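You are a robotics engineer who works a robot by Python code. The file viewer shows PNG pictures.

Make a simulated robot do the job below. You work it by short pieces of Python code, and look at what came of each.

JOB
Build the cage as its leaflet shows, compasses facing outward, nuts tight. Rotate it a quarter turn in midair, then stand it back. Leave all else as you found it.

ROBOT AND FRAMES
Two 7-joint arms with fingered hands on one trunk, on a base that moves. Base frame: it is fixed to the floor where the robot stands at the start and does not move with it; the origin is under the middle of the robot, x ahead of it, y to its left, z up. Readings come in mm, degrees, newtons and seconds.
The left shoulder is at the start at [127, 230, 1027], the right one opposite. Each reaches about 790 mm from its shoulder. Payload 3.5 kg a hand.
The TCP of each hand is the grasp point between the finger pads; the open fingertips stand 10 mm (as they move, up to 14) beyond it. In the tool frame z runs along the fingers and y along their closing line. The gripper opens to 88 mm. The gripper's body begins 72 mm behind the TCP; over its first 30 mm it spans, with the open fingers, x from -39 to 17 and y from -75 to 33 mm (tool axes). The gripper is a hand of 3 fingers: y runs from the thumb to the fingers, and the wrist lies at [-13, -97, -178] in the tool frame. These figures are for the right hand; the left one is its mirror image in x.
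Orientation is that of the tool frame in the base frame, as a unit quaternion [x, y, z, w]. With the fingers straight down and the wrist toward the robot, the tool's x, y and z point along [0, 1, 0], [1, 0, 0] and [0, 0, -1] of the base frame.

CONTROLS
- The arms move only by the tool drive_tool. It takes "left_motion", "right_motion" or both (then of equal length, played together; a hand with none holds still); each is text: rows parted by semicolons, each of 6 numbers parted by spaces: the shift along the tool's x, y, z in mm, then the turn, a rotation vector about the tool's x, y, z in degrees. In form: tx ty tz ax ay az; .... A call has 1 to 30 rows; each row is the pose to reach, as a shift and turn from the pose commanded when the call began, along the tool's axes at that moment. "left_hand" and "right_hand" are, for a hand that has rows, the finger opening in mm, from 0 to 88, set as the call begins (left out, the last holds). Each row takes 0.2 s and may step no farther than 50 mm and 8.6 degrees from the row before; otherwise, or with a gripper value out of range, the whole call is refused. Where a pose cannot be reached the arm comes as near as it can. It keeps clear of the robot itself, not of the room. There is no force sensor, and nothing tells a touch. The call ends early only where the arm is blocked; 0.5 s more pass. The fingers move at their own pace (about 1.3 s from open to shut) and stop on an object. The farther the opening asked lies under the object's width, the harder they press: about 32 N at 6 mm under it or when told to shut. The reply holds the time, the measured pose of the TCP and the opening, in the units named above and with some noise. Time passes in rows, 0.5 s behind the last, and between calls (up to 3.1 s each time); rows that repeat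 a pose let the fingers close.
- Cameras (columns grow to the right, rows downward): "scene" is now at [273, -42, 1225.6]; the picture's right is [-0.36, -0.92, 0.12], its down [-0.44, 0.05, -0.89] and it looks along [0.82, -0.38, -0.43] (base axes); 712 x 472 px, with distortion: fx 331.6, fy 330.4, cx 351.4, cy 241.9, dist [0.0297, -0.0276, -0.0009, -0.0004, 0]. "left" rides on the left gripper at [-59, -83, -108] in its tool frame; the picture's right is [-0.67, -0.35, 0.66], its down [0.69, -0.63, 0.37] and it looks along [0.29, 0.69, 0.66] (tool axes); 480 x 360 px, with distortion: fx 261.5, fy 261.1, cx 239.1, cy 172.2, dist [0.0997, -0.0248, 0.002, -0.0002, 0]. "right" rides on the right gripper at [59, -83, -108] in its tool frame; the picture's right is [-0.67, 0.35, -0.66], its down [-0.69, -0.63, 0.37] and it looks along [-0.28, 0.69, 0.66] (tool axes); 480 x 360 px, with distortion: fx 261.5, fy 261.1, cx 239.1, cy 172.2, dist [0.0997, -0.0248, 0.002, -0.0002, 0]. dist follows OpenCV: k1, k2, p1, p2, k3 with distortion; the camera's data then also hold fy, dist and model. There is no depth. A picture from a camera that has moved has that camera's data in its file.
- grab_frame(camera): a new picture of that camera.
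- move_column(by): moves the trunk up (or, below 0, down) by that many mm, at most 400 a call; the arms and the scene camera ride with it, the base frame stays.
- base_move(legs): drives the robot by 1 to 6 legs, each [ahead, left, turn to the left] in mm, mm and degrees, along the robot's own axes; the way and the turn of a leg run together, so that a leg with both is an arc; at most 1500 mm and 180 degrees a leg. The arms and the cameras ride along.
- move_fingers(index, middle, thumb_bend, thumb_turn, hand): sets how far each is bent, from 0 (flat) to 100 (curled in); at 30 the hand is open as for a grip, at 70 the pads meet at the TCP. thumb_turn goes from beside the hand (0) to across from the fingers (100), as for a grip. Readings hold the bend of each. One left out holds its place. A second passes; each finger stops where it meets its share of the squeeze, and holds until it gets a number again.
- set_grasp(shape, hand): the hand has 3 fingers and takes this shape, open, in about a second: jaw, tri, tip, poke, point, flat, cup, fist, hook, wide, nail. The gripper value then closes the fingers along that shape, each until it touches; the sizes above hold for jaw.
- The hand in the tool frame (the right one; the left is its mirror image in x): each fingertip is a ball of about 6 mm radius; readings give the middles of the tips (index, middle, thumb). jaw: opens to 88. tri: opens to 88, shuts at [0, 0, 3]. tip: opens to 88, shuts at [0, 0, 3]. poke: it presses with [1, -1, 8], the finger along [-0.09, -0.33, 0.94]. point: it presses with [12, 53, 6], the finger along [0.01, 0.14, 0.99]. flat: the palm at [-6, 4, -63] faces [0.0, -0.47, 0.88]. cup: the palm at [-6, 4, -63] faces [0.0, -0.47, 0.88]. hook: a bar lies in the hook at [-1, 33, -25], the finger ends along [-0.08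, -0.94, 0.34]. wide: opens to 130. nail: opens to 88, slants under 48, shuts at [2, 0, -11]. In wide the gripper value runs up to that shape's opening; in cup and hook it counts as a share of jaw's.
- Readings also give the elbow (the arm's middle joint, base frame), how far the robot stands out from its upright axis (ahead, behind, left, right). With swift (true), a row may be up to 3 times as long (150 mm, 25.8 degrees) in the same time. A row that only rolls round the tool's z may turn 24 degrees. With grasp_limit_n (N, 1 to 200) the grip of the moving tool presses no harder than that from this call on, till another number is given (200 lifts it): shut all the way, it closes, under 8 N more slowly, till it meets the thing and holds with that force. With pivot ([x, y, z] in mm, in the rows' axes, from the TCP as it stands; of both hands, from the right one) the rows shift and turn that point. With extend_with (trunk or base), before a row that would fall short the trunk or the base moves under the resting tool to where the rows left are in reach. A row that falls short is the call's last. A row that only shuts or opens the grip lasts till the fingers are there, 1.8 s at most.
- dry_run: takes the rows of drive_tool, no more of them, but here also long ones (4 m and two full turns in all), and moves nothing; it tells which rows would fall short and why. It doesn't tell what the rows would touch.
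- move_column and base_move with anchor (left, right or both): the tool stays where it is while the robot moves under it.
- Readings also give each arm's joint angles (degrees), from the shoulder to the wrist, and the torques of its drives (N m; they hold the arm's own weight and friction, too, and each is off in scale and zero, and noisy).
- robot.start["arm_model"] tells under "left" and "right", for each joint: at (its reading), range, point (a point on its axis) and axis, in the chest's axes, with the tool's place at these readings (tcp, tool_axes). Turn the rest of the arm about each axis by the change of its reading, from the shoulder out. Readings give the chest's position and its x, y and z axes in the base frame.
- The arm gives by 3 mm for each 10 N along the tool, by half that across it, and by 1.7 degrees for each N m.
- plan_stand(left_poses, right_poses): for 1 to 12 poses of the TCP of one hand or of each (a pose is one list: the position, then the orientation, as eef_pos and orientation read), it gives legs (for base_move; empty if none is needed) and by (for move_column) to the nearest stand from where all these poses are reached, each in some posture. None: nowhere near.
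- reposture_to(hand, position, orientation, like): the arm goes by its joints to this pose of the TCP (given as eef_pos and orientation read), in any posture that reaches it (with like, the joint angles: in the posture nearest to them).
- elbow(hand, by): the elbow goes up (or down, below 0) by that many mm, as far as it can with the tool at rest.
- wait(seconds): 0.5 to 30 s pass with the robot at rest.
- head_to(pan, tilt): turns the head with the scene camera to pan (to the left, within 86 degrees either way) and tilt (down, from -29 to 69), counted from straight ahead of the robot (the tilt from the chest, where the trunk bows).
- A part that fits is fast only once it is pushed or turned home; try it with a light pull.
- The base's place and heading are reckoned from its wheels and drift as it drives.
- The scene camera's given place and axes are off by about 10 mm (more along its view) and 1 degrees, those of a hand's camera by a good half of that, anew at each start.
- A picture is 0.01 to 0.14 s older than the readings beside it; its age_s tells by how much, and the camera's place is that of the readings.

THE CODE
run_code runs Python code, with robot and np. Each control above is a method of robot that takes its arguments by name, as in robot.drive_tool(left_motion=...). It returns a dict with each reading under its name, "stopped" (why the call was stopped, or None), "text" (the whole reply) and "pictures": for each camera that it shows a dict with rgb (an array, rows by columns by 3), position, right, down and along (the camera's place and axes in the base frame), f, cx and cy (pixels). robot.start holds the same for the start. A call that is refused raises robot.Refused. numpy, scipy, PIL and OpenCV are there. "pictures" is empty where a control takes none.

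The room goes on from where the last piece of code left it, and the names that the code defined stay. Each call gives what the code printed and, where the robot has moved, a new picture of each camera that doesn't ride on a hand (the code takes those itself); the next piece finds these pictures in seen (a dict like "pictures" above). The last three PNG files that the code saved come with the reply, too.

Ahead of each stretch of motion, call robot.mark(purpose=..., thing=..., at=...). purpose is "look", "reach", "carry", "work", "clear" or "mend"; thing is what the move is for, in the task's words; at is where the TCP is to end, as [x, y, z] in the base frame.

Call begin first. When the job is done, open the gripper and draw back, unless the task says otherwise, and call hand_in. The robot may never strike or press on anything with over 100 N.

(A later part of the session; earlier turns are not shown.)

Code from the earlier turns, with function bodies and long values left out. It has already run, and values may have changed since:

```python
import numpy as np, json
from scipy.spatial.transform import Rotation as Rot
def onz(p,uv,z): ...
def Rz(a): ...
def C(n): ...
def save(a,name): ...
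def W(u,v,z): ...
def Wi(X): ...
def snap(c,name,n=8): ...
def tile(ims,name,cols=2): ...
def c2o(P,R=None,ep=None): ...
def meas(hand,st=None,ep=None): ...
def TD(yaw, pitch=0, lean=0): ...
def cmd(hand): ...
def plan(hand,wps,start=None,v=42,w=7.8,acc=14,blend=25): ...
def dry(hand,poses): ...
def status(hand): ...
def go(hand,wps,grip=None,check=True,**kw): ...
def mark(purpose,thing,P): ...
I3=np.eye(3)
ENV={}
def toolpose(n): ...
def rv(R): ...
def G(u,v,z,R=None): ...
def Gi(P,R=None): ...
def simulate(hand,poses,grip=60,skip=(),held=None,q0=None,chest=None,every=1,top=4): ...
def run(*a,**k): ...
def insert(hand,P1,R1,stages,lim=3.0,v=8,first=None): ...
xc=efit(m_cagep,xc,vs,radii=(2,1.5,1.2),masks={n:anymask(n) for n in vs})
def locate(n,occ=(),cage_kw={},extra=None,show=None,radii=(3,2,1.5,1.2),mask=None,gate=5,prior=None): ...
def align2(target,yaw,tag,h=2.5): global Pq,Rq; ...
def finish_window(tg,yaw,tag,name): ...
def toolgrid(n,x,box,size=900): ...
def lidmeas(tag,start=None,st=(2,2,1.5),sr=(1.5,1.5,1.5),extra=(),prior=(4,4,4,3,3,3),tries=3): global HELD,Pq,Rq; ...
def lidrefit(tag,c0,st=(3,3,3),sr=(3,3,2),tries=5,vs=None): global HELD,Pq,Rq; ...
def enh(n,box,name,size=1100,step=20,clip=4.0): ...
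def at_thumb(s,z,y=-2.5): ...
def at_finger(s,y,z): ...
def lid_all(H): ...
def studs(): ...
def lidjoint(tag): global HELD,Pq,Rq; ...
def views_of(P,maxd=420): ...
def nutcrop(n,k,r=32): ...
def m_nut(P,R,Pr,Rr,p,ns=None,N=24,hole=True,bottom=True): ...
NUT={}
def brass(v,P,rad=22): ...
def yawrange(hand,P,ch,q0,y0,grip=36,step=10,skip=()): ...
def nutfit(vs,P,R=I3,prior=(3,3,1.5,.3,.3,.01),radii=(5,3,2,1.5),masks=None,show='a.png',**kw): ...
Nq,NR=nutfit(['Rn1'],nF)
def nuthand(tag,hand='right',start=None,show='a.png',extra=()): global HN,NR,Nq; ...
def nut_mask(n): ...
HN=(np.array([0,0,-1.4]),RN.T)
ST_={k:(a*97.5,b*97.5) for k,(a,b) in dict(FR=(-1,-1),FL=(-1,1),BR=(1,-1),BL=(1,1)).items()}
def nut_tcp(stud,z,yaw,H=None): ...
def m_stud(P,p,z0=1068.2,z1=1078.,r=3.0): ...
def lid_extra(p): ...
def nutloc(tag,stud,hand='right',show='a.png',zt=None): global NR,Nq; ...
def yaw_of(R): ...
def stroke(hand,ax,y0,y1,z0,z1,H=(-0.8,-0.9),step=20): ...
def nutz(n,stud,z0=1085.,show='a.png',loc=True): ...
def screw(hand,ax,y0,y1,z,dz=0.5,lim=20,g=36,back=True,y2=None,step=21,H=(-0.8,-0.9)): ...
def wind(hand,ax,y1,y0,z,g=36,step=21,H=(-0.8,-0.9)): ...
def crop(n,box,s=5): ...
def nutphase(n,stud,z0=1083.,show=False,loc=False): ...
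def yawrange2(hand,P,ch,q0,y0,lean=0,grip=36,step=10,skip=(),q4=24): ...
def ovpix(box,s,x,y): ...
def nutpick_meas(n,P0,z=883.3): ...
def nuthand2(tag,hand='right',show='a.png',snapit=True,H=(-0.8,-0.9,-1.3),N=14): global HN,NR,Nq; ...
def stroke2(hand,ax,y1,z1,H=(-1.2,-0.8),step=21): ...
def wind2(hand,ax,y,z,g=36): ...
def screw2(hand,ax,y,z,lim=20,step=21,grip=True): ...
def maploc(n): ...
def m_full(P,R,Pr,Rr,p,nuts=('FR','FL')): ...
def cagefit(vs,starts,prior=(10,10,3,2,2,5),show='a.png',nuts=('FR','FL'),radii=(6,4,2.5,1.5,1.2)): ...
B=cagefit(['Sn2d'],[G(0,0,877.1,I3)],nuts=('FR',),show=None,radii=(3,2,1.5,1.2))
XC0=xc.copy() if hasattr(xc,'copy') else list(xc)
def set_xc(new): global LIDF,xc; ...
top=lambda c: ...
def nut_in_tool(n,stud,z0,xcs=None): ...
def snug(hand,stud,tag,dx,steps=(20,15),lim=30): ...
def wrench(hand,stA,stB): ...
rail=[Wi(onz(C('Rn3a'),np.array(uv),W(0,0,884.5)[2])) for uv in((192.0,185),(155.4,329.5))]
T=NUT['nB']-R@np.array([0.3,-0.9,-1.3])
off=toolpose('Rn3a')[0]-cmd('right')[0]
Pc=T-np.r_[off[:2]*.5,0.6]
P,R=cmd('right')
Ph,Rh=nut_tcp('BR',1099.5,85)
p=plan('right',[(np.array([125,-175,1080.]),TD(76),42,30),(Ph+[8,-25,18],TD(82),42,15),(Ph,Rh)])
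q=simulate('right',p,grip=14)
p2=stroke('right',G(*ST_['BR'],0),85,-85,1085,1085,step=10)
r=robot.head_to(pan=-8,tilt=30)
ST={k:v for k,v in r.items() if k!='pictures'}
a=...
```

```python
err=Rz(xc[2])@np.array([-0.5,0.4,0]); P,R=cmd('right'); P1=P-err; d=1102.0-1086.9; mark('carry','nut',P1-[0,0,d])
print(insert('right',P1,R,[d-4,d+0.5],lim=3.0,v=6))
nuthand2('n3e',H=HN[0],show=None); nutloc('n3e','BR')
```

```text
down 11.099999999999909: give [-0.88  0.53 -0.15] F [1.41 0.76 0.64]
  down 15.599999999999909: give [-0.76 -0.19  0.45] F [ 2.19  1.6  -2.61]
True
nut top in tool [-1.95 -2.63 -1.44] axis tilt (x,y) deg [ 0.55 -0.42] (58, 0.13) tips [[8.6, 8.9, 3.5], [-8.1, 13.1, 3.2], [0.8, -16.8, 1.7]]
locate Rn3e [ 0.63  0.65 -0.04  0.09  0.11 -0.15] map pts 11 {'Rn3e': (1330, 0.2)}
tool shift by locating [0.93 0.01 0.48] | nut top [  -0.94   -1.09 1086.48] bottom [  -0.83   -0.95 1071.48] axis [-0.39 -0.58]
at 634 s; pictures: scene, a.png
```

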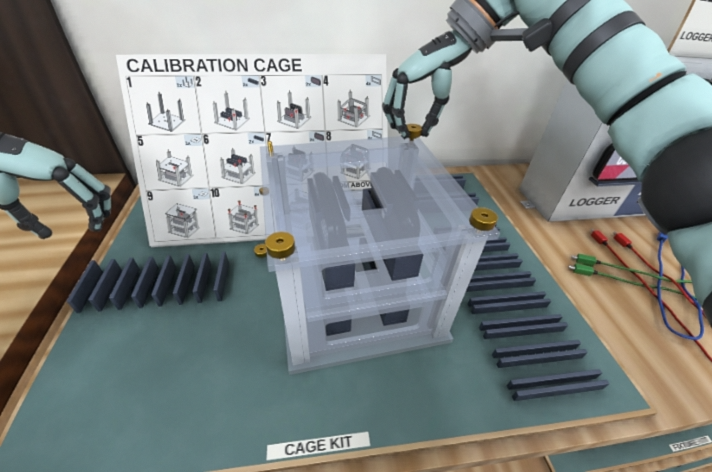

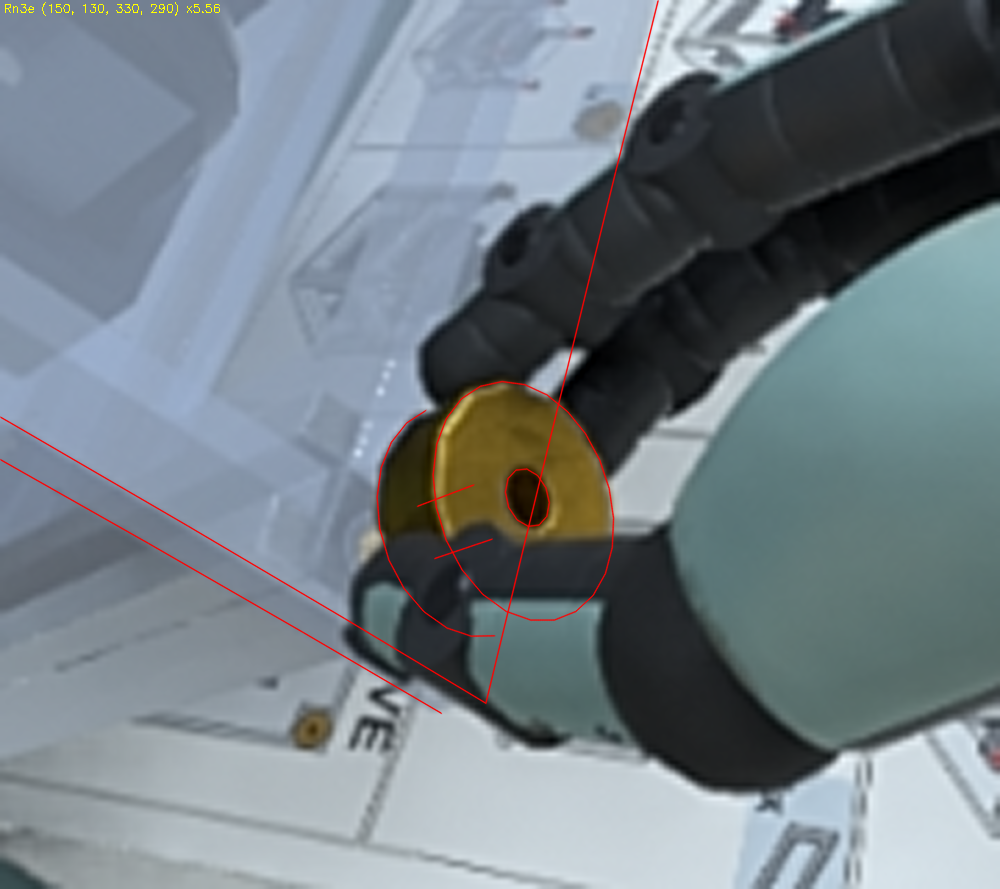

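```python
P,R=cmd('right'); Hh=np.array([-2.0,-2.0]); A0=P+R@np.r_[Hh,0]; AX3=G(*ST_['BR'],0)-[0.8,0.3,0]; print(A0,AX3,P)
p=stroke('right',(A0+AX3)/2,85,-80,P[2]-1.0,P[2]-2.6,H=Hh,step=19)
assert dry('right',p); mark('work','nut',p[-1][0]); run(right=p); print(ST['right_joint torques'],ST['right_fingertips'],ST["right joints allow a turn about the tool's z of"])
snap('right','Rn3e2'); nutz('Rn3e2','BR',1086.3,show=None); print(nut_in_tool('Rn3e2',None,1086.3))
wind2('right',AX3,88,1084.5); status('right'); print(ST["right joints allow a turn about the tool's z of"]); snap('right','Rn3f'); nutz('Rn3f','BR',1086.3); nutphase('Rn3f','BR',1086.3); print(nut_in_tool('Rn3f',None,1086.3))
```

```text
[  95.9   -83.33 1084.75] [ 95.44 -82.96   1.23] [  94.08  -81.17 1084.75]
dry right 9 every row is in reach
t=636.3 right at [  98.33  -84.07 1083.8 ] meas-cmd [0.35 0.7  1.65] [ 0.12 -0.11  0.13] grip 14.2 q [ 130.   32. -106.   50.  147. -136.  164.] elbow [-176. -156. 1243.]
[17.52, 2.3, 3.2, -0.89, 0.86, 0.16, -0.11] [[8.6, 8.9, 3.5], [-8.1, 13.1, 3.2], [2.4, -14.9, 2.8]] [10.0, -180.0]
locate Rn3e2 [-1.13  1.13 -1.01 -0.12  0.03 -0.33] map pts 1 {'Rn3e2': (773, 0.21)}
Rn3e2 nut top [   0.1    -0.04 1084.6 ] z 1085.83 {'Rn3e2': (61, 0.44)}
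(array([-2.58, -1.38, -1.48]), array([-2.36, -1.68, -1.85]), (62, 0.43))
t=639.8 right at [  92.62  -82.99 1084.1 ] meas-cmd [-1.65 -0.87 -0.4 ] [ 0.23 -0.02  0.16] grip 36.4 q [ 103.   44.  -47.   45.  149. -119.  -17.] elbow [-156. -251. 1150.]
[180.0, -10.0]
locate Rn3f [ 1.08  1.92  0.14 -0.07  0.18 -0.14] map pts 14 {'Rn3f': (1352, 0.19)}
Rn3f nut top [  -0.24   -0.46 1084.93] z 1086.16 {'Rn3f': (74, 0.23)}
Rn3f z 1086.77 top lum: phase 20.3 amp 0.14 rms 0.05 n 88 | top far: phase 21.9 amp 0.06 rms 0.03 n 112 | bottom: phase 19.5 amp 0.19 rms 0.04 n 69
(array([-2.7 , -1.92, -1.78]), array([-3.11, -1.37, -1.11]), (73, 0.16))
at 640 s; pictures: scene, a.png
```

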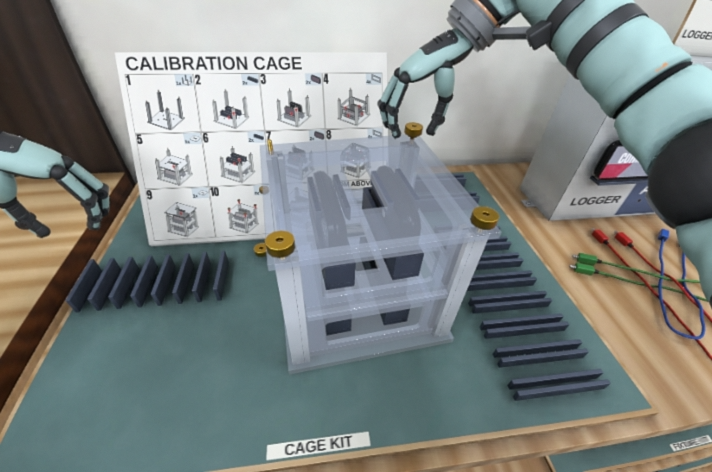

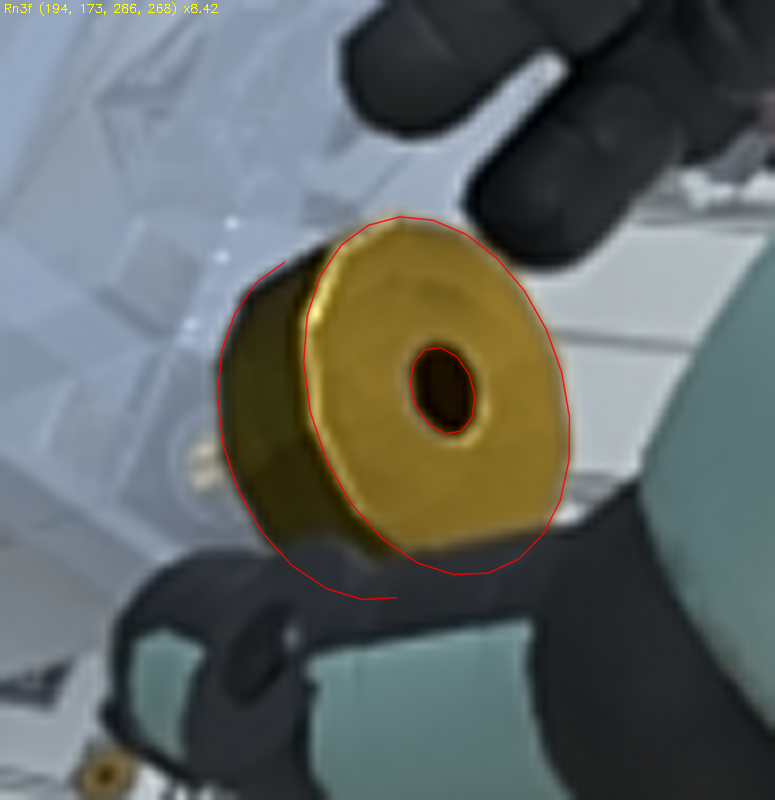

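```python
HS=(0.3,-0.8)
_s2=stroke2
def stroke2(hand,ax,y1,z1,H=None,step=21): return _s2(hand,ax,y1,z1,HS if H is None else H,step)
def lagging(hand):
    F=np.array(ST[hand+'_fingertips']); return abs(F[2,0])>4.5 or F[:2,1].min()<7 or ST[hand+'_gripper_width']<11
z=1084.5
P,R=cmd('right'); run(right=[(P+R@[-1.5,0,0],R)],quiet=True) if False else None
for i in range(7):
    screw2('right',AX3,-82,z-0.47,lim=12); z-=0.47
    if lagging('right'): print('resists'); break
    wind2('right',AX3,88,z); n='Rn3g%d'%i; snap('right',n); nutz(n,'BR',z+1.8); print('   in tool',nut_in_tool(n,None,z+1.8)[1])
```

```text
stroke end t=643.1 give [ 2.4  -0.9  -0.93] turn give -0.07 tq [0.65, -0.59, -0.08] w 16.4 [[9.0, 10.4, 2.9], [-7.3, 14.6, 3.3], [1.1, -16.3, 2.3]]
locate Rn3g0 [ 0.4   0.79  0.21  0.03  0.14 -0.13] map pts 8 {'Rn3g0': (1350, 0.19)}
Rn3g0 nut top [  -0.15   -0.22 1084.27] z 1085.5 {'Rn3g0': (82, 0.26)}
   in tool [-0.7 -2.6 -0.7]
stroke end t=649.7 give [ 1.19 -0.95 -0.96] turn give -0.07 tq [1.25, -0.5, -0.21] w 16.8 [[8.1, 10.5, 2.9], [-7.1, 13.8, 3.2], [1.8, -16.2, 1.8]]
locate Rn3g1 [ 0.42  0.47  1.04 -0.    0.21 -0.1 ] map pts 10 {'Rn3g1': (1345, 0.18)}
Rn3g1 nut top [  -0.16   -0.24 1083.93] z 1085.16 {'Rn3g1': (83, 0.26)}
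   in tool [-1.39 -2.31 -0.59]
stroke end t=656.2 give [-0.1  -1.61 -0.29] turn give -0.07 tq [-0.08, -0.59, -0.01] w 16.5 [[6.6, 12.9, 3.6], [-7.5, 13.0, 2.9], [1.4, -16.2, 2.2]]
locate Rn3g2 [ 0.42  0.43  0.04  0.01  0.25 -0.12] map pts 14 {'Rn3g2': (1344, 0.19)}
Rn3g2 nut top [  -0.08   -0.26 1083.4 ] z 1084.63 {'Rn3g2': (77, 0.25)}
   in tool [-1.69 -2.26 -0.91]
stroke end t=662.7 give [2.02 0.15 0.58] turn give -0.30 tq [0.97, -0.14, -0.1] w 16.2 [[8.0, 11.2, 3.0], [-7.5, 13.5, 3.5], [2.6, -15.9, 1.6]]
locate Rn3g3 [ 0.7   1.52  1.92  0.03  0.33 -0.11] map pts 9 {'Rn3g3': (1322, 0.19)}
Rn3g3 nut top [  -0.47   -0.36 1083.16] z 1084.39 {'Rn3g3': (74, 0.26)}
   in tool [-0.94 -3.4  -0.7 ]
stroke end t=669.2 give [-0.11 -0.8  -1.75] turn give 0.04 tq [0.81, 0.05, -0.07] w 15.4 [[7.8, 12.1, 4.2], [-7.7, 10.9, 3.0], [1.9, -16.4, 1.7]]
locate Rn3g4 [ 0.19  0.47  0.96  0.07  0.17 -0.24] map pts 14 {'Rn3g4': (1348, 0.2)}
Rn3g4 nut top [  -0.25   -0.31 1082.64] z 1083.87 {'Rn3g4': (82, 0.26)}
   in tool [-1.31 -1.88 -0.69]
stroke end t=676.0 give [ 0.59 -0.88 -0.28] turn give -0.07 tq [0.79, -0.48, -0.14] w 16.5 [[8.3, 11.6, 3.0], [-7.8, 12.4, 3.8], [0.9, -17.6, 1.8]]
locate Rn3g5 [ 1.15  0.3   1.48  0.1   0.21 -0.16] map pts 8 {'Rn3g5': (1377, 0.2)}
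Rn3g5 nut top [  -0.47   -0.39 1082.38] z 1083.61 {'Rn3g5': (80, 0.24)}
   in tool [-0.86 -3.16 -1.76]
stroke end t=682.5 give [ 2.63 -0.62 -0.51] turn give -0.07 tq [1.3, 0.09, -0.13] w 15.5 [[7.5, 11.2, 3.7], [-6.9, 13.8, 4.6], [1.5, -16.6, 2.1]]
locate Rn3g6 [ 1.12  1.24  0.58  0.04  0.28 -0.21] map pts 12 {'Rn3g6': (1333, 0.19)}
Rn3g6 nut top [  -0.39   -0.33 1081.87] z 1083.1 {'Rn3g6': (78, 0.25)}
   in tool [-1.69 -2.64 -0.64]
at 686 s; pictures: scene, a.png
```

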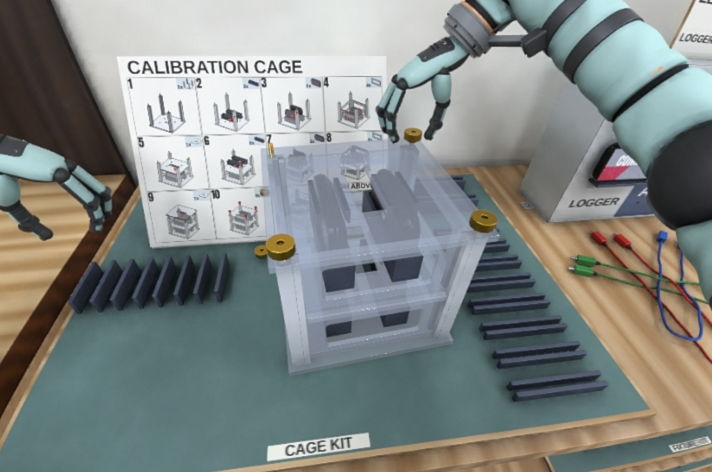

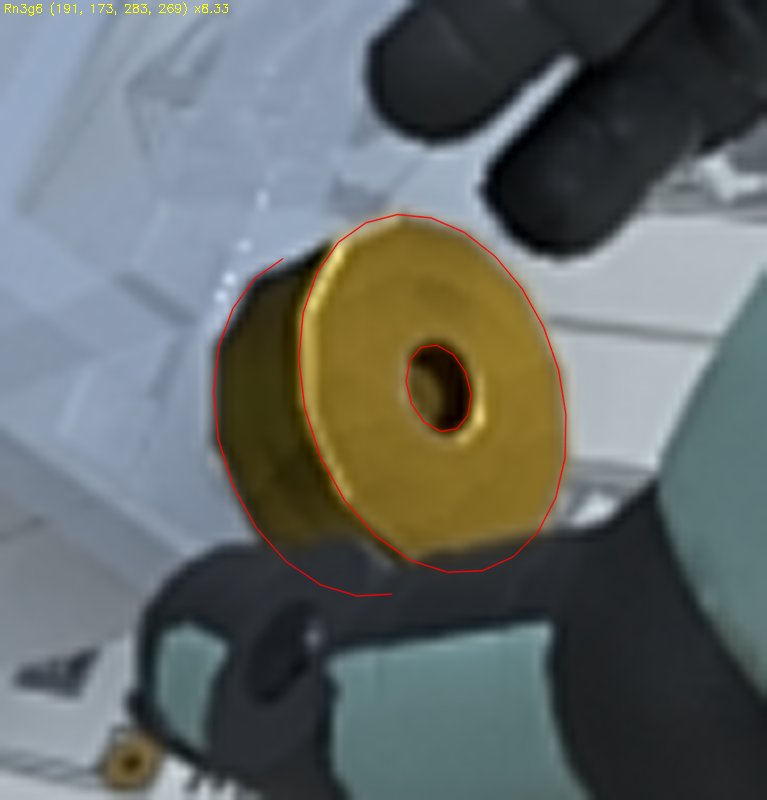

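```python
import io,contextlib,re
def phase(n,stud,z0=1083.1):
    s=io.StringIO()
    with contextlib.redirect_stdout(s): nutphase(n,stud,z0)
    t=s.getvalue(); v=[(float(a),float(b),float(c)) for a,b,c in re.findall(r'phase ([\d.]+) amp ([\d.]+) rms ([\d.]+)',t)]
    zc=sum(min(b,.2)/(c+.03)*np.exp(1j*np.radians(a*12)) for a,b,c in v); ph=np.degrees(np.angle(zc))/12%30
    print('   ',n,'phase %.1f'%ph,[a for a,_,_ in v]); return ph
ph=phase('Rn3g6','BR'); y=88
for i in range(4):
    y-=43; screw2('right',AX3,y,z-0.1*(i+1),lim=12,grip=(i==0),step=15); n='Rn3h%d'%i; snap('right',n); p2=phase(n,'BR'); d=(ph-p2+5)%30-5; ph=p2; print('    turned (mod 30)',round(d,1))
    if lagging('right') or abs(d)<4: break
print(y); save(crop(n,(170,160,310,290),6),'a.png')
```

```text
Rn3g6 phase 14.9 [14.7, 13.7, 15.9]
stroke end t=688.6 give [-1.35  1.57 -0.41] turn give 0.16 tq [-0.24, -0.3, 0.05] w 14.3 [[6.9, 10.2, 2.9], [-6.8, 11.7, 4.2], [-1.3, -17.9, 2.4]]
    Rn3h0 phase 3.6 [4.4, 2.2, 3.8]
    turned (mod 30) 11.3
stroke end t=689.6 give [ 0.68  1.75 -0.61] turn give 0.31 tq [0.57, -0.86, -0.09] w 15.1 [[7.3, 9.8, 4.3], [-7.0, 13.1, 3.6], [-1.5, -17.0, 2.2]]
    Rn3h1 phase 18.8 [16.4, 19.3, 18.9]
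    turned (mod 30) 14.8
stroke end t=690.5 give [1.27 0.39 0.09] turn give 0.02 tq [1.27, -0.07, -0.11] w 15.3 [[6.4, 10.7, 4.4], [-7.0, 13.1, 3.6], [0.3, -15.8, 2.6]]
    Rn3h2 phase 6.7 [10.4, 3.5, 4.1]
    turned (mod 30) 12.1
stroke end t=691.5 give [ 0.17 -1.24 -0.11] turn give -0.14 tq [0.9, 0.26, -0.11] w 15.5 [[6.4, 10.7, 4.4], [-7.0, 13.1, 3.6], [0.8, -17.5, 2.0]]
    Rn3h3 phase 19.5 [16.7, 24.3, 20.0]
    turned (mod 30) 17.2
-84
at 691 s; pictures: scene, a.png
```

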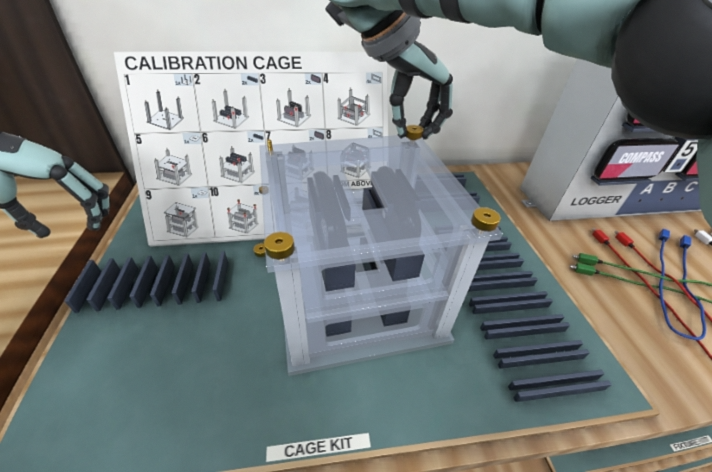

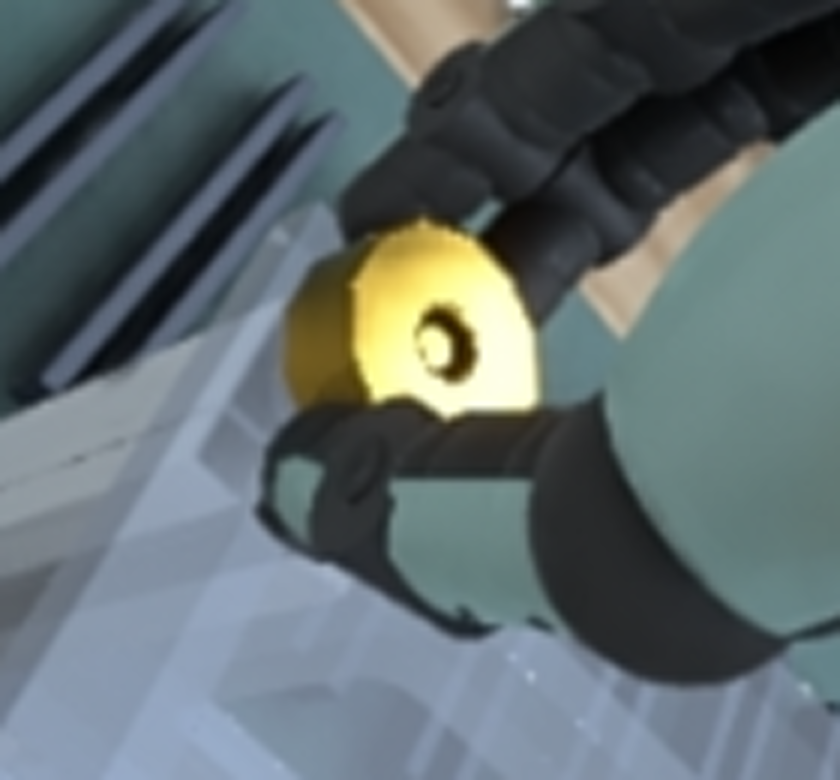

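```python
z=1080.7
wind2('right',AX3,70,z); snap('right','Rn3i'); nutz('Rn3i','BR',1083,show=None); ph=phase('Rn3i','BR'); print('   in tool',nut_in_tool('Rn3i',None,1083)[1]); y=70
for i in range(3):
    y-=43; screw2('right',AX3,y,z,lim=12,grip=(i==0),step=15); n='Rn3j%d'%i; snap('right',n); p2=phase(n,'BR'); d=(ph-p2+5)%30-5; ph=p2; print('    turned (mod 30)',round(d,1))
    if lagging('right') or abs(d)<4: break
print(y); save(crop(n,(170,160,310,290),6),'a.png')
```

```text
locate Rn3i [ 0.6   0.47  1.01  0.03  0.03 -0.16] map pts 44 {'Rn3i': (1243, 0.2)}
Rn3i nut top [  -0.37   -0.51 1081.26] z 1082.49 {'Rn3i': (85, 0.27)}
    Rn3i phase 18.1 [17.6, 18.9, 18.0]
   in tool [ 0.33 -2.21 -2.07]
stroke end t=697.6 give [-0.58  0.42  1.4 ] turn give -0.08 tq [-0.3, 0.16, 0.02] w 14.8 [[8.0, 10.6, 3.2], [-7.2, 12.1, 4.1], [-0.5, -18.1, 3.0]]
    Rn3j0 phase 18.3 [18.8, 18.5, 17.9]
    turned (mod 30) -0.2
27
at 698 s; pictures: scene, a.png
```

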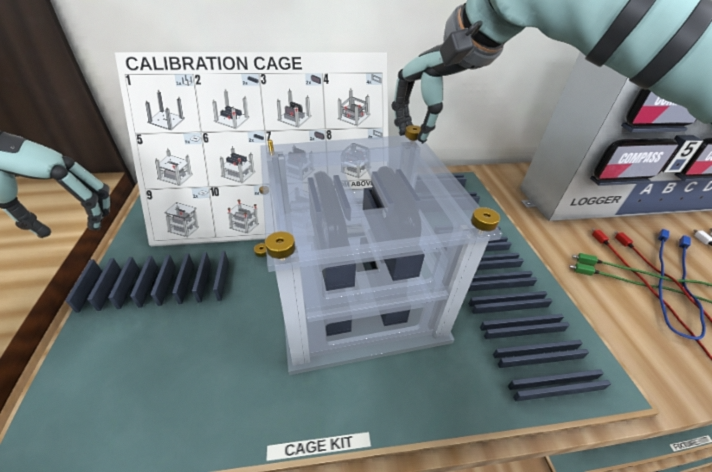

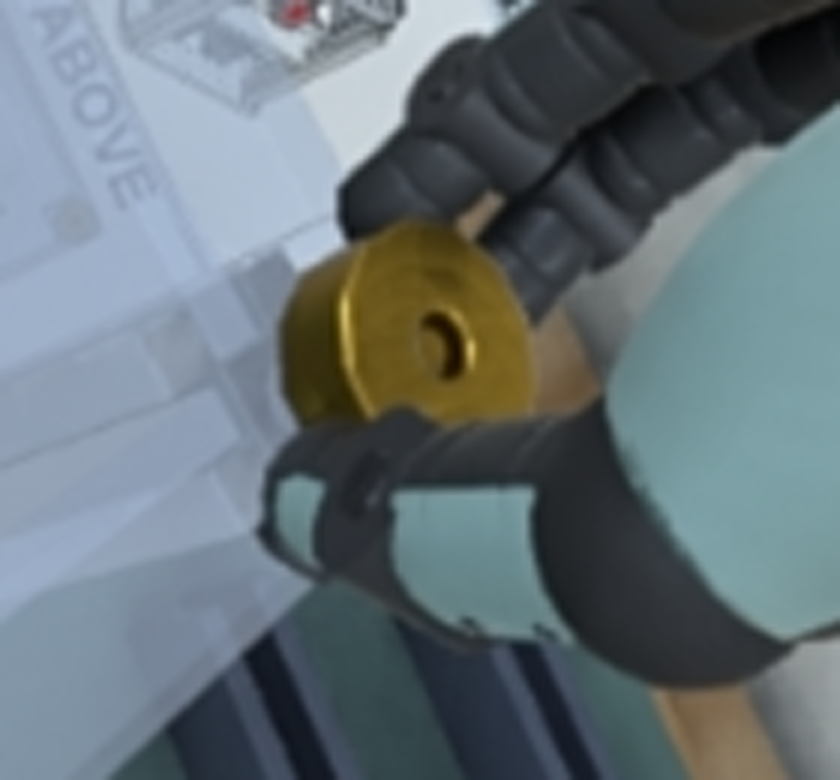

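```python
for i in range(1,3):
    y-=43; screw2('right',AX3,y,z,lim=12,grip=False,step=15); n='Rn3j%d'%i; snap('right',n); p2=phase(n,'BR'); d=(ph-p2+5)%30-5; ph=p2; print('    turned (mod 30)',round(d,1))
    if lagging('right') or abs(d)<4: break
print(y); save(crop(n,(170,160,310,290),6),'a.png')
```

```text
stroke end t=698.7 give [-0.15 -0.12 -1.  ] turn give -0.11 tq [-0.33, -0.69, 0.05] w 15.9 [[7.0, 10.2, 2.2], [-7.2, 11.2, 3.6], [0.0, -15.2, 2.1]]
    Rn3j1 phase 13.2 [13.5, 13.7, 12.6]
    turned (mod 30) 5.2
stroke end t=700.0 give [ 0.66  0.08 -0.6 ] turn give 0.04 tq [0.25, -0.48, 0.09] w 13.8 [[8.2, 8.4, 2.9], [-7.9, 12.3, 4.1], [-4.5, -14.5, 2.0]]
    Rn3j2 phase 21.5 [17.6, 26.7, 21.8]
    turned (mod 30) 21.7
-59
at 700 s; pictures: scene, a.png
```

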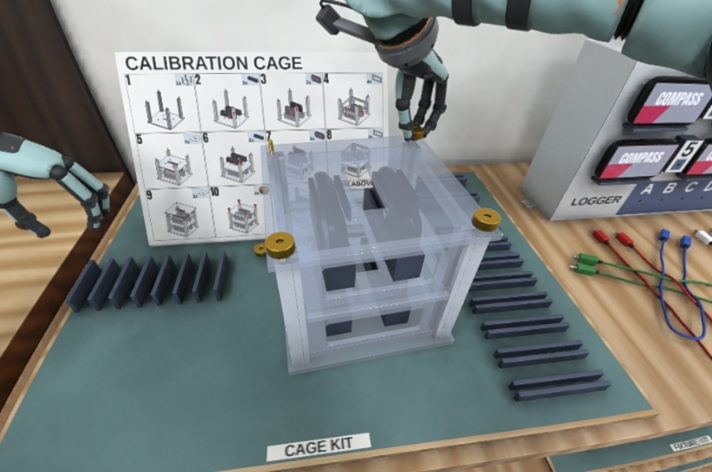

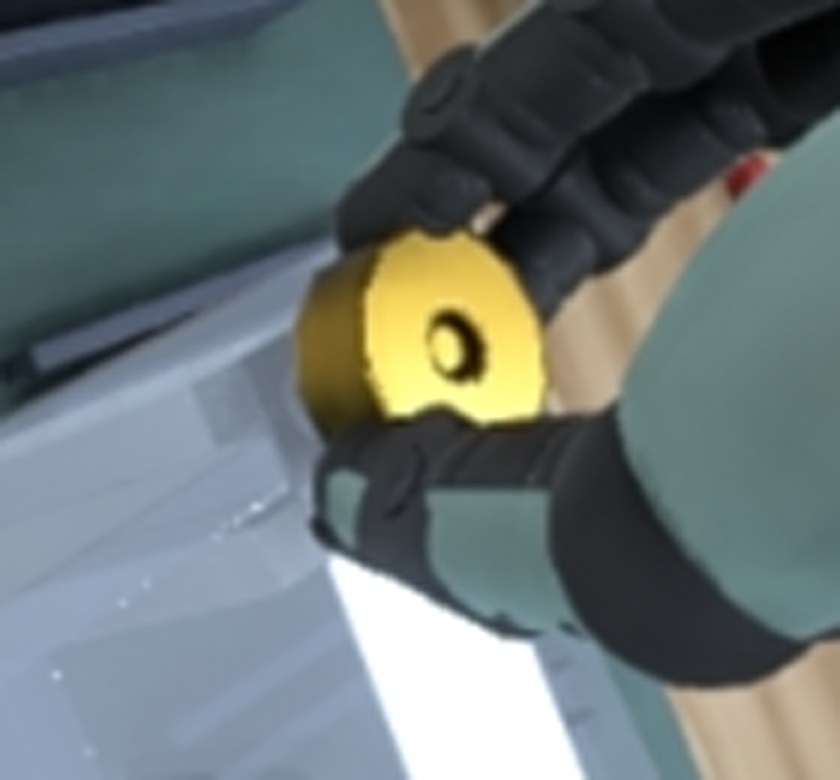

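```python
wind2('right',AX3,50,z); snap('right','Rn3k'); nutz('Rn3k','BR',1082.8); ph=phase('Rn3k','BR',1082.8); print('   in tool',nut_in_tool('Rn3k',None,1082.8),ST['right_fingertips'],ST['right_bend']); stB=ST
```

```text
locate Rn3k [ 1.2  -0.3   1.    0.15  0.05 -0.2 ] map pts 93 {'Rn3k': (1247, 0.3)}
Rn3k nut top [  -0.68   -0.55 1081.19] z 1082.42 {'Rn3k': (83, 0.27)}
    Rn3k phase 23.7 [24.1, 24.0, 22.7]
   in tool (array([ 0.42, -3.22, -1.86]), array([-0.1 , -2.48, -0.95]), (81, 0.26)) [[7.2, 24.0, 1.8], [-6.8, 24.2, 2.9], [-1.1, -23.8, 1.7]] [53.0, 54.0, 53.0, 100.0]
at 703 s; pictures: scene, a.png
```

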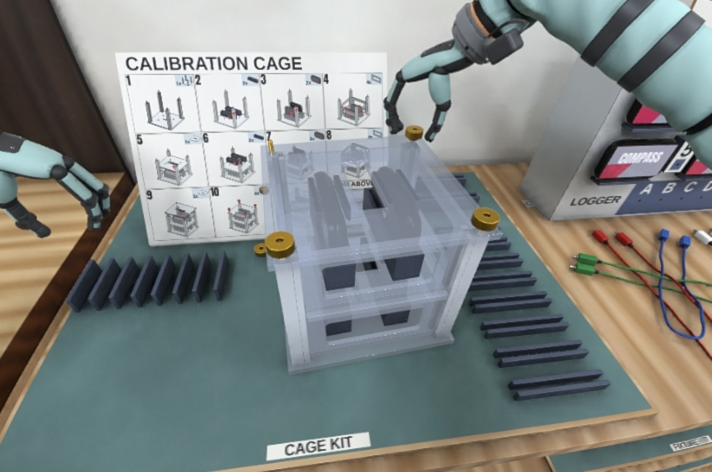

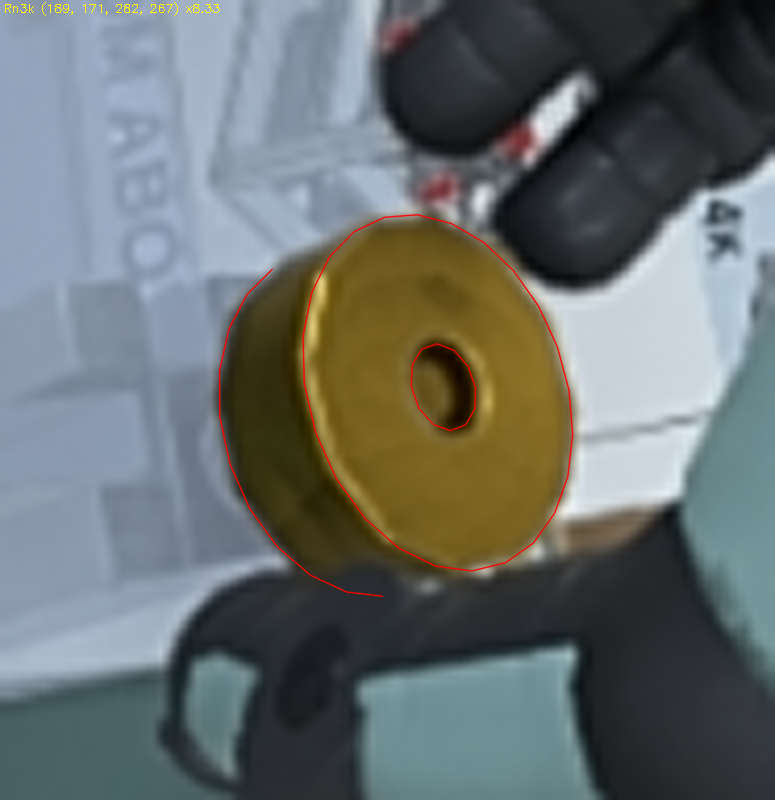

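```python
def snug(hand,stud,tag,dxy,steps=(20,15),lim=28,z0=1082.9):
    P,R=cmd(hand); P=P+R@[*dxy,0]; y=yaw_of(R); ax=P+R@[0,-1.2,0]; k=hand[0]+'g'; mark('work','nut',P)
    for i,d in enumerate(steps):
        p=stroke(hand,ax,y,y-d,P[2],P[2],H=(0,-1.2),step=7.5); y-=d
        if i==0 and lim: run(**{hand:[(P,R)]*4+p,k:0},grasp_limit_n=lim,quiet=True)
        else: run(**{hand:p},quiet=True)
        F=np.array(ST[hand+'_fingertips']); Pm,Rm=meas(hand); Pc,Rc=cmd(hand); n=hand[0].upper()+tag+str(i); snap(hand,n)
        print('snug give',Rm.T@(Pm-Pc),'turn give %.2f'%np.degrees(Rot.from_matrix(Rm@Rc.T).as_rotvec())[2],'tq',ST[hand+'_joint torques'][4:],'w',ST[hand+'_gripper_width'],F.tolist(),ST[hand+'_bend'])
        phase(n,stud,z0)
        if F[:2,1].min()<7.5 or abs(F[2,0])>8 or F[2,1]>-11.5: break
    return n
n=snug('right','BR','n3l',(0,-1.3)); save(crop(n,(170,160,310,290),6),'a.png')
```

```text
snug give [-0.49 -1.33  0.8 ] turn give -0.01 tq [0.68, 0.31, 0.06] w 12.8 [[9.9, 11.2, 2.7], [-4.6, 13.3, 3.1], [-3.1, -14.4, 1.4]] [65.0, 63.0, 61.0, 100.0]
    Rn3l0 phase 23.5 [23.4, 21.6, 23.9]
snug give [-2.2   0.06 -0.3 ] turn give 0.15 tq [0.22, 1.15, 0.26] w 12.4 [[7.8, 12.5, 2.7], [-10.1, 8.9, 2.3], [-4.0, -14.2, 2.2]] [64.0, 69.0, 61.0, 100.0]
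    Rn3l1 phase 19.9 [18.5, 21.5, 19.5]
at 706 s; pictures: scene, a.png
```

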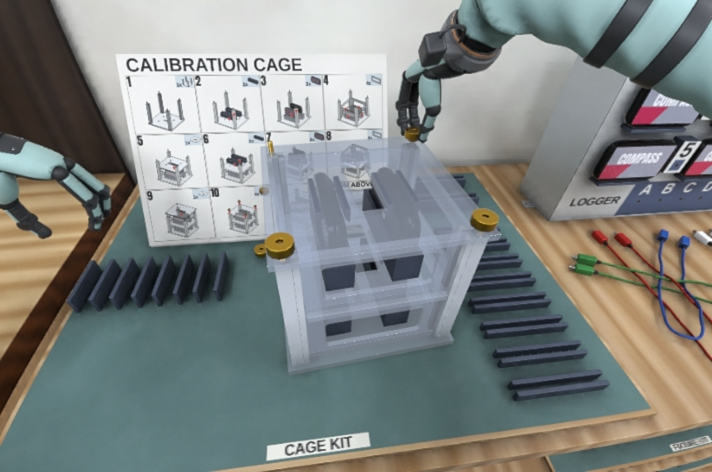

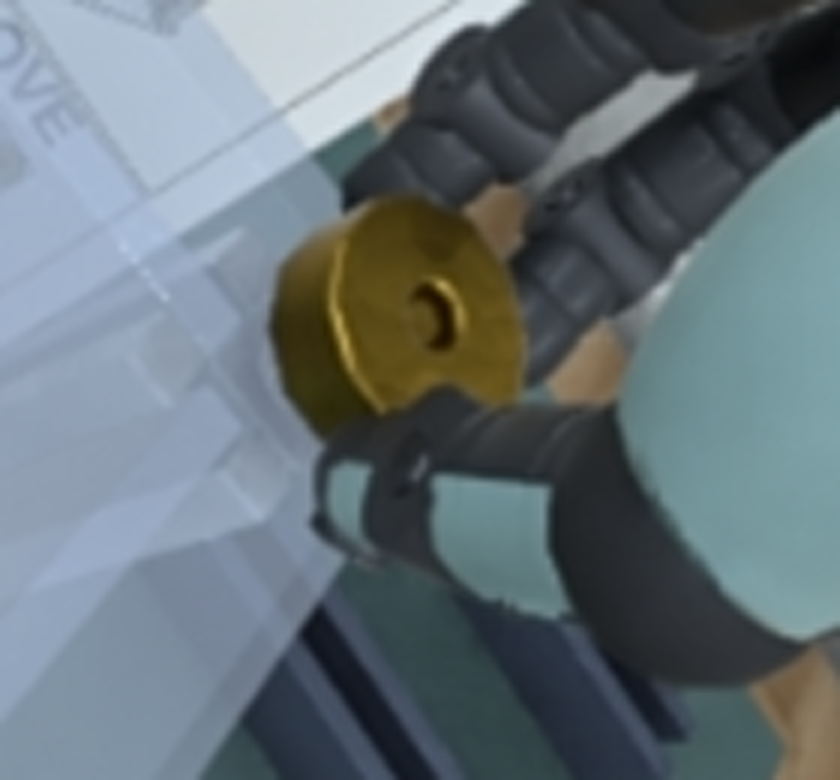

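```python
mark('work','nut',cmd('right')[0]); st1=ST
r=robot.move_fingers(thumb_turn=92,hand='right'); ST={k:v for k,v in r.items() if k!='pictures'}; print(r['stopped'],ST['right_fingertips'],ST['right_bend'],ST['right_joint torques'],ST['right_gripper_width']); status('right')
snap('right','Rn3m'); phase('Rn3m','BR',1082.9); wrench('right',ST,st1); tile([crop(n,(170,160,310,290),6) for n in('Rn3l1','Rn3m')],'a.png',2)
```

```text
None [[9.1, 15.6, 3.9], [-6.7, 6.4, 1.7], [4.7, -13.1, 1.4]] [60.0, 70.0, 62.0, 99.0] [23.24, -1.21, 9.54, 1.02, 1.13, 3.05, 0.48] 14.7
t=706.6 right at [  95.26  -90.45 1079.6 ] meas-cmd [-0.48 -6.3  -1.1 ] [ 0.02 -0.32  0.15] grip 14.7 q [108.  61. -68.  85. 108. -86.  61.] elbow [-199. -321. 1187.]
    Rn3m phase 12.0 [9.7, 3.0, 13.5]
dt [ 0.9  -2.6   1.19  1.39  0.91  1.9   0.22] wrench (tool) [ 7.63  5.07 -0.01 -0.    0.08 -0.13] sd 0.07
at 707 s; pictures: scene, a.png
```

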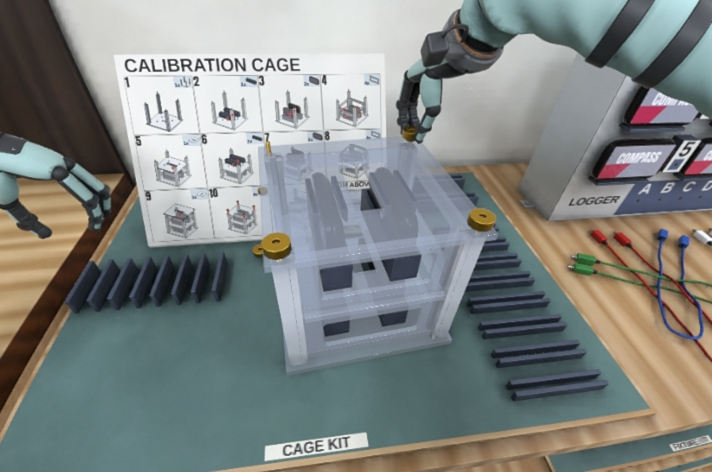

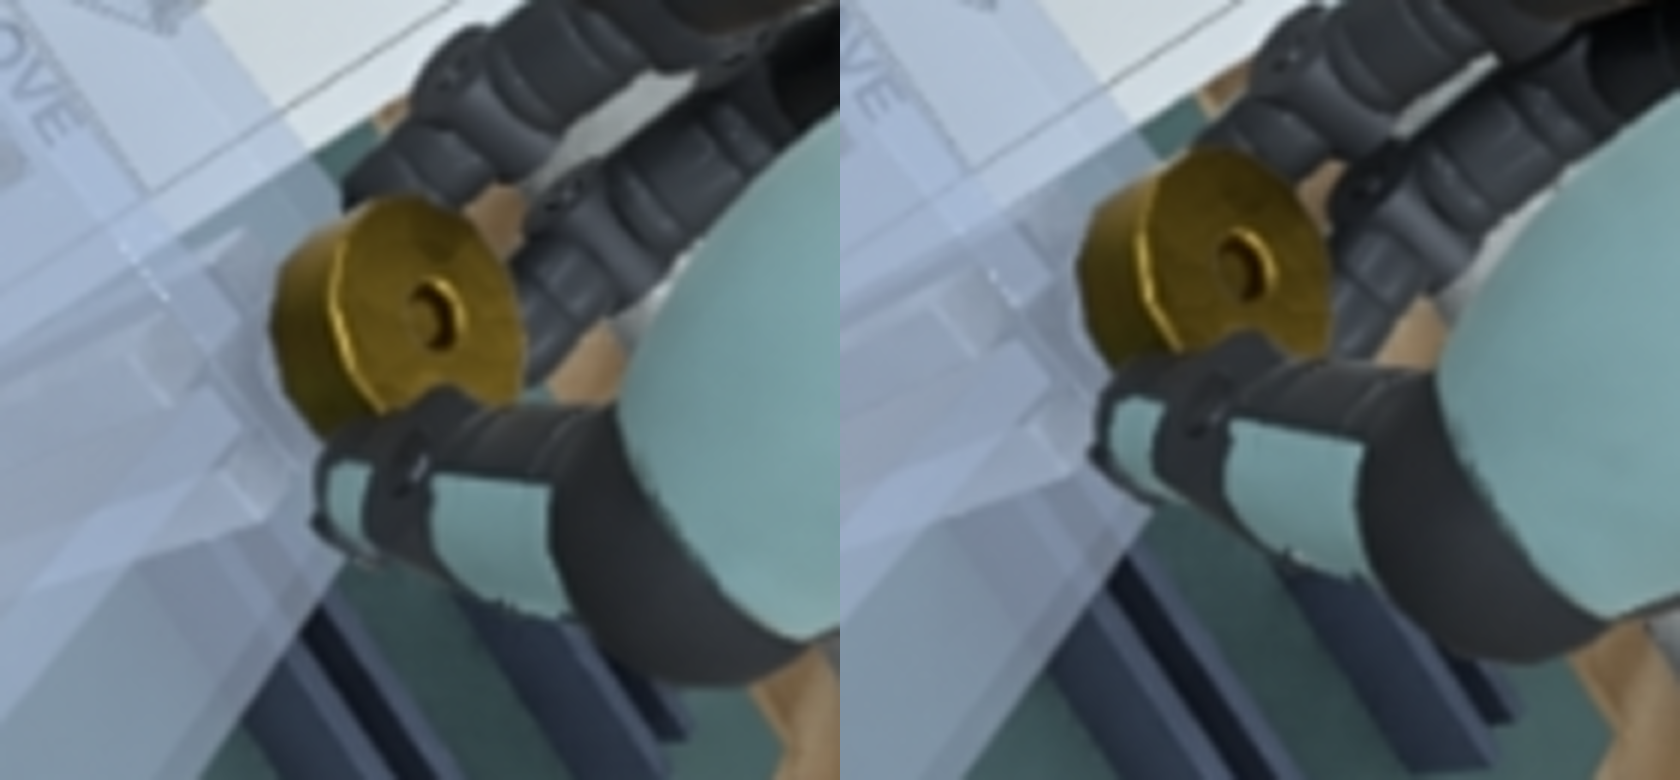

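```python
st1=ST; P,R=cmd('right'); mark('clear','nut',P); run(right=[(P,R)]*2,rg=38,grasp_limit_n=20); wrench('right',st1,ST); print(ST['right_fingertips'],ST['right_bend'],ST['right_shape'])
snap('scene','Sn3n'); snap('right','Rn3n'); maploc('Sn3n')
def recage(n,nuts,starts=((0,0,0),(0,2,0),(-2,0,1),(0,3,-1),(1,2,1))):
    P0,R0=G(0,0,877.1,I3); c=cagefit([n],[(P0+[du,dv,0],Rz(a)@R0) for du,dv,a in starts],nuts=nuts,show=None); d=top(c)-top(B); dy=rv(c[1])[2]-rv(B[1])[2]
    old=xc.copy()
    with contextlib.redirect_stdout(io.StringIO()): set_xc([XC0[0]+d[0],XC0[1]+d[1],XC0[2]+dy,XC0[3]])
    print('xc',xc,'change',xc-old); return c
recage('Sn3n',('FR','FL','BR'))
nutz('Rn3n','BR',1082.8); phase('Rn3n','BR',1082.8);
```

```text
t=708.2 right at [  95.26  -83.7  1081.4 ] meas-cmd [-0.48  0.44  0.7 ] [ 0.26 -0.22 -0.01] grip 39.6 q [109.  61. -69.  85. 108. -87.  62.] elbow [-196. -319. 1187.]
dt [ 3.29 -3.52  2.15  1.65  1.33  2.76  0.42] wrench (tool) [11.01  6.2  -2.58  0.01  0.12 -0.07] sd 0.07
[[6.2, 24.3, 3.2], [-6.8, 24.7, 2.9], [0.9, -25.7, 2.0]] [53.0, 53.0, 51.0, 100.0] tri
maploc Sn3n [ 0.04 -0.06  0.14  0.    0.   -0.01] 288
1397 [-10.72   4.19 878.06] [ 0.02 -0.05  5.2 ] {'Sn3n': (1900, 0.18)}
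1396 [-10.72   4.18 878.06] [ 0.01 -0.05  5.2 ] {'Sn3n': (1899, 0.18)}
1396 [-10.72   4.19 878.06] [ 0.02 -0.05  5.2 ] {'Sn3n': (1899, 0.18)}
xc [-11.     4.49   5.33   1.23] change [-0.62 -0.27 -0.33  0.  ]
locate Rn3n [-0.38  0.06 -0.01 -0.04 -0.01 -0.12] map pts 75 {'Rn3n': (660, 0.16)}
Rn3n nut top [  -0.     -0.23 1081.71] z 1082.94 {'Rn3n': (93, 0.29)}
    Rn3n phase 14.3 [14.5, 16.1, 13.3]
at 708 s; pictures: scene, a.png
```

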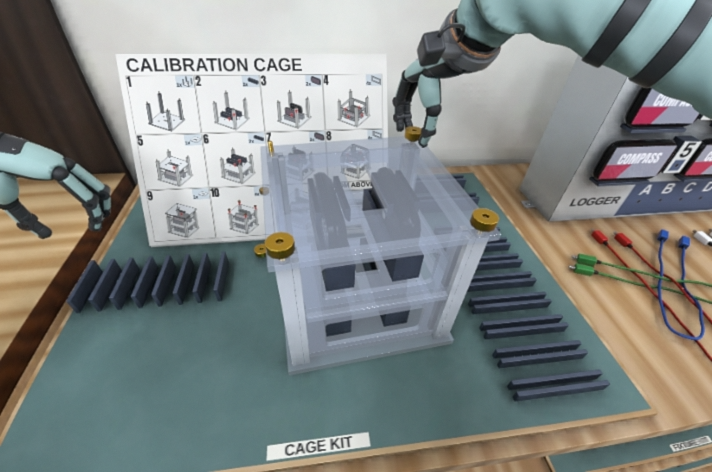

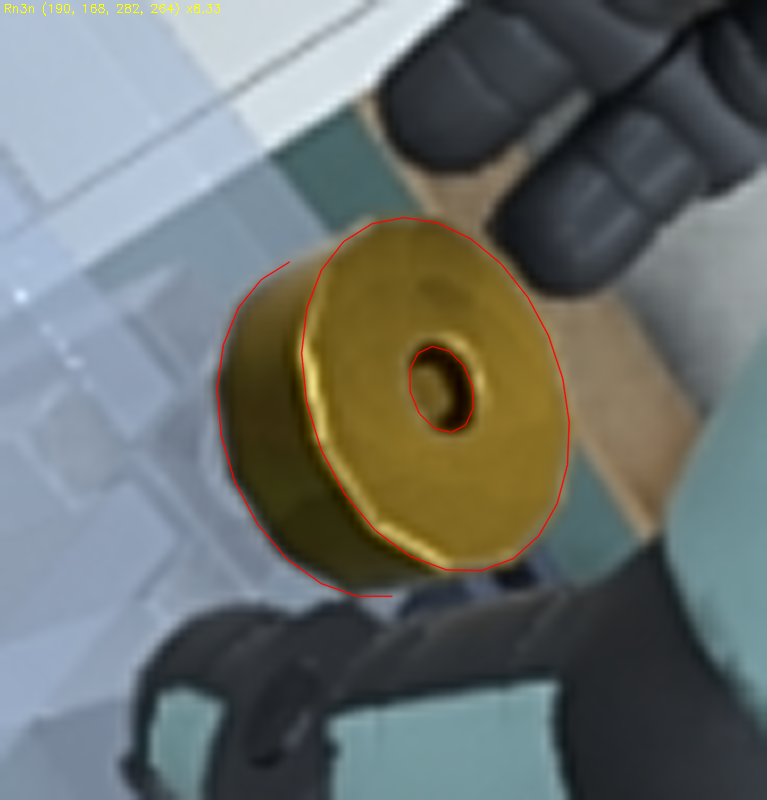

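```python
ENV['nutBR']=(G(*ST_['BR'],1075.5),Rz(xc[2]),np.array([25,25,15.]))
def onto(hand,stud,yaw,z=1080.6,H=(-0.8,-1.2),off=(0.8,0.2),via=(),g=36,skip=()):
    P,R=cmd(hand); R1=TD(yaw); Pn=np.r_[G(*ST_[stud],0)[:2]-off,z]-R1@np.r_[H,0]
    wps=([(P+[0,0,28],R,20,10)] if P[2]<1095 else [])+list(via)+[(Pn+[0,0,28],R1,42,8),(Pn,R1,9)]
    p=plan(hand,wps); simulate(hand,p,grip=g,skip=('nut'+stud,'stud'+stud)+tuple(skip)); assert dry(hand,p); mark('reach','nut',Pn); run(**{hand:p,hand[0]+'g':g})
onto('right','FR',60,skip=('nutBR','studBR'))
snap('right','Rn1q'); nutz('Rn1q','FR',1082.9); phase('Rn1q','FR',1082.9); print(nut_in_tool('Rn1q',None,1082.9),ST['right_fingertips'])
```

```text
sim 13 rows, ik err 0.0 q [ 95.  86. -51. 119. 136. -80.  24.] elbow [-293. -417. 1175.] [(2, 'thumb1', 'lid', 12), (11, 'idx1', 'wF2', 12), (13, 'mid1', 'postFR', 12), (13, 'mid1', 'wR2', 12)]
dry right 13 every row is in reach
t=711.3 right at [-101.06 -101.87 1080.  ] meas-cmd [-1.13 -1.48 -0.6 ] [0.29 0.15 0.16] grip 36.2 q [ 94.  86. -50. 120. 137. -81.  24.] elbow [-294. -419. 1174.]
locate Rn1q [ 0.81  0.59  0.2   0.03 -0.04 -0.13] map pts 75 {'Rn1q': (1516, 0.19)}
Rn1q nut top [  -0.28   -0.29 1081.68] z 1082.92 {'Rn1q': (86, 0.24)}
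    Rn1q phase 3.7 [3.9, 4.0, 3.4]
(array([-1.12, -0.55, -1.86]), array([-1.5 , -0.01, -1.21]), (83, 0.22)) [[6.6, 23.7, 2.8], [-7.2, 24.4, 2.6], [-0.7, -23.7, 1.8]]
at 711 s; pictures: scene, a.png
```

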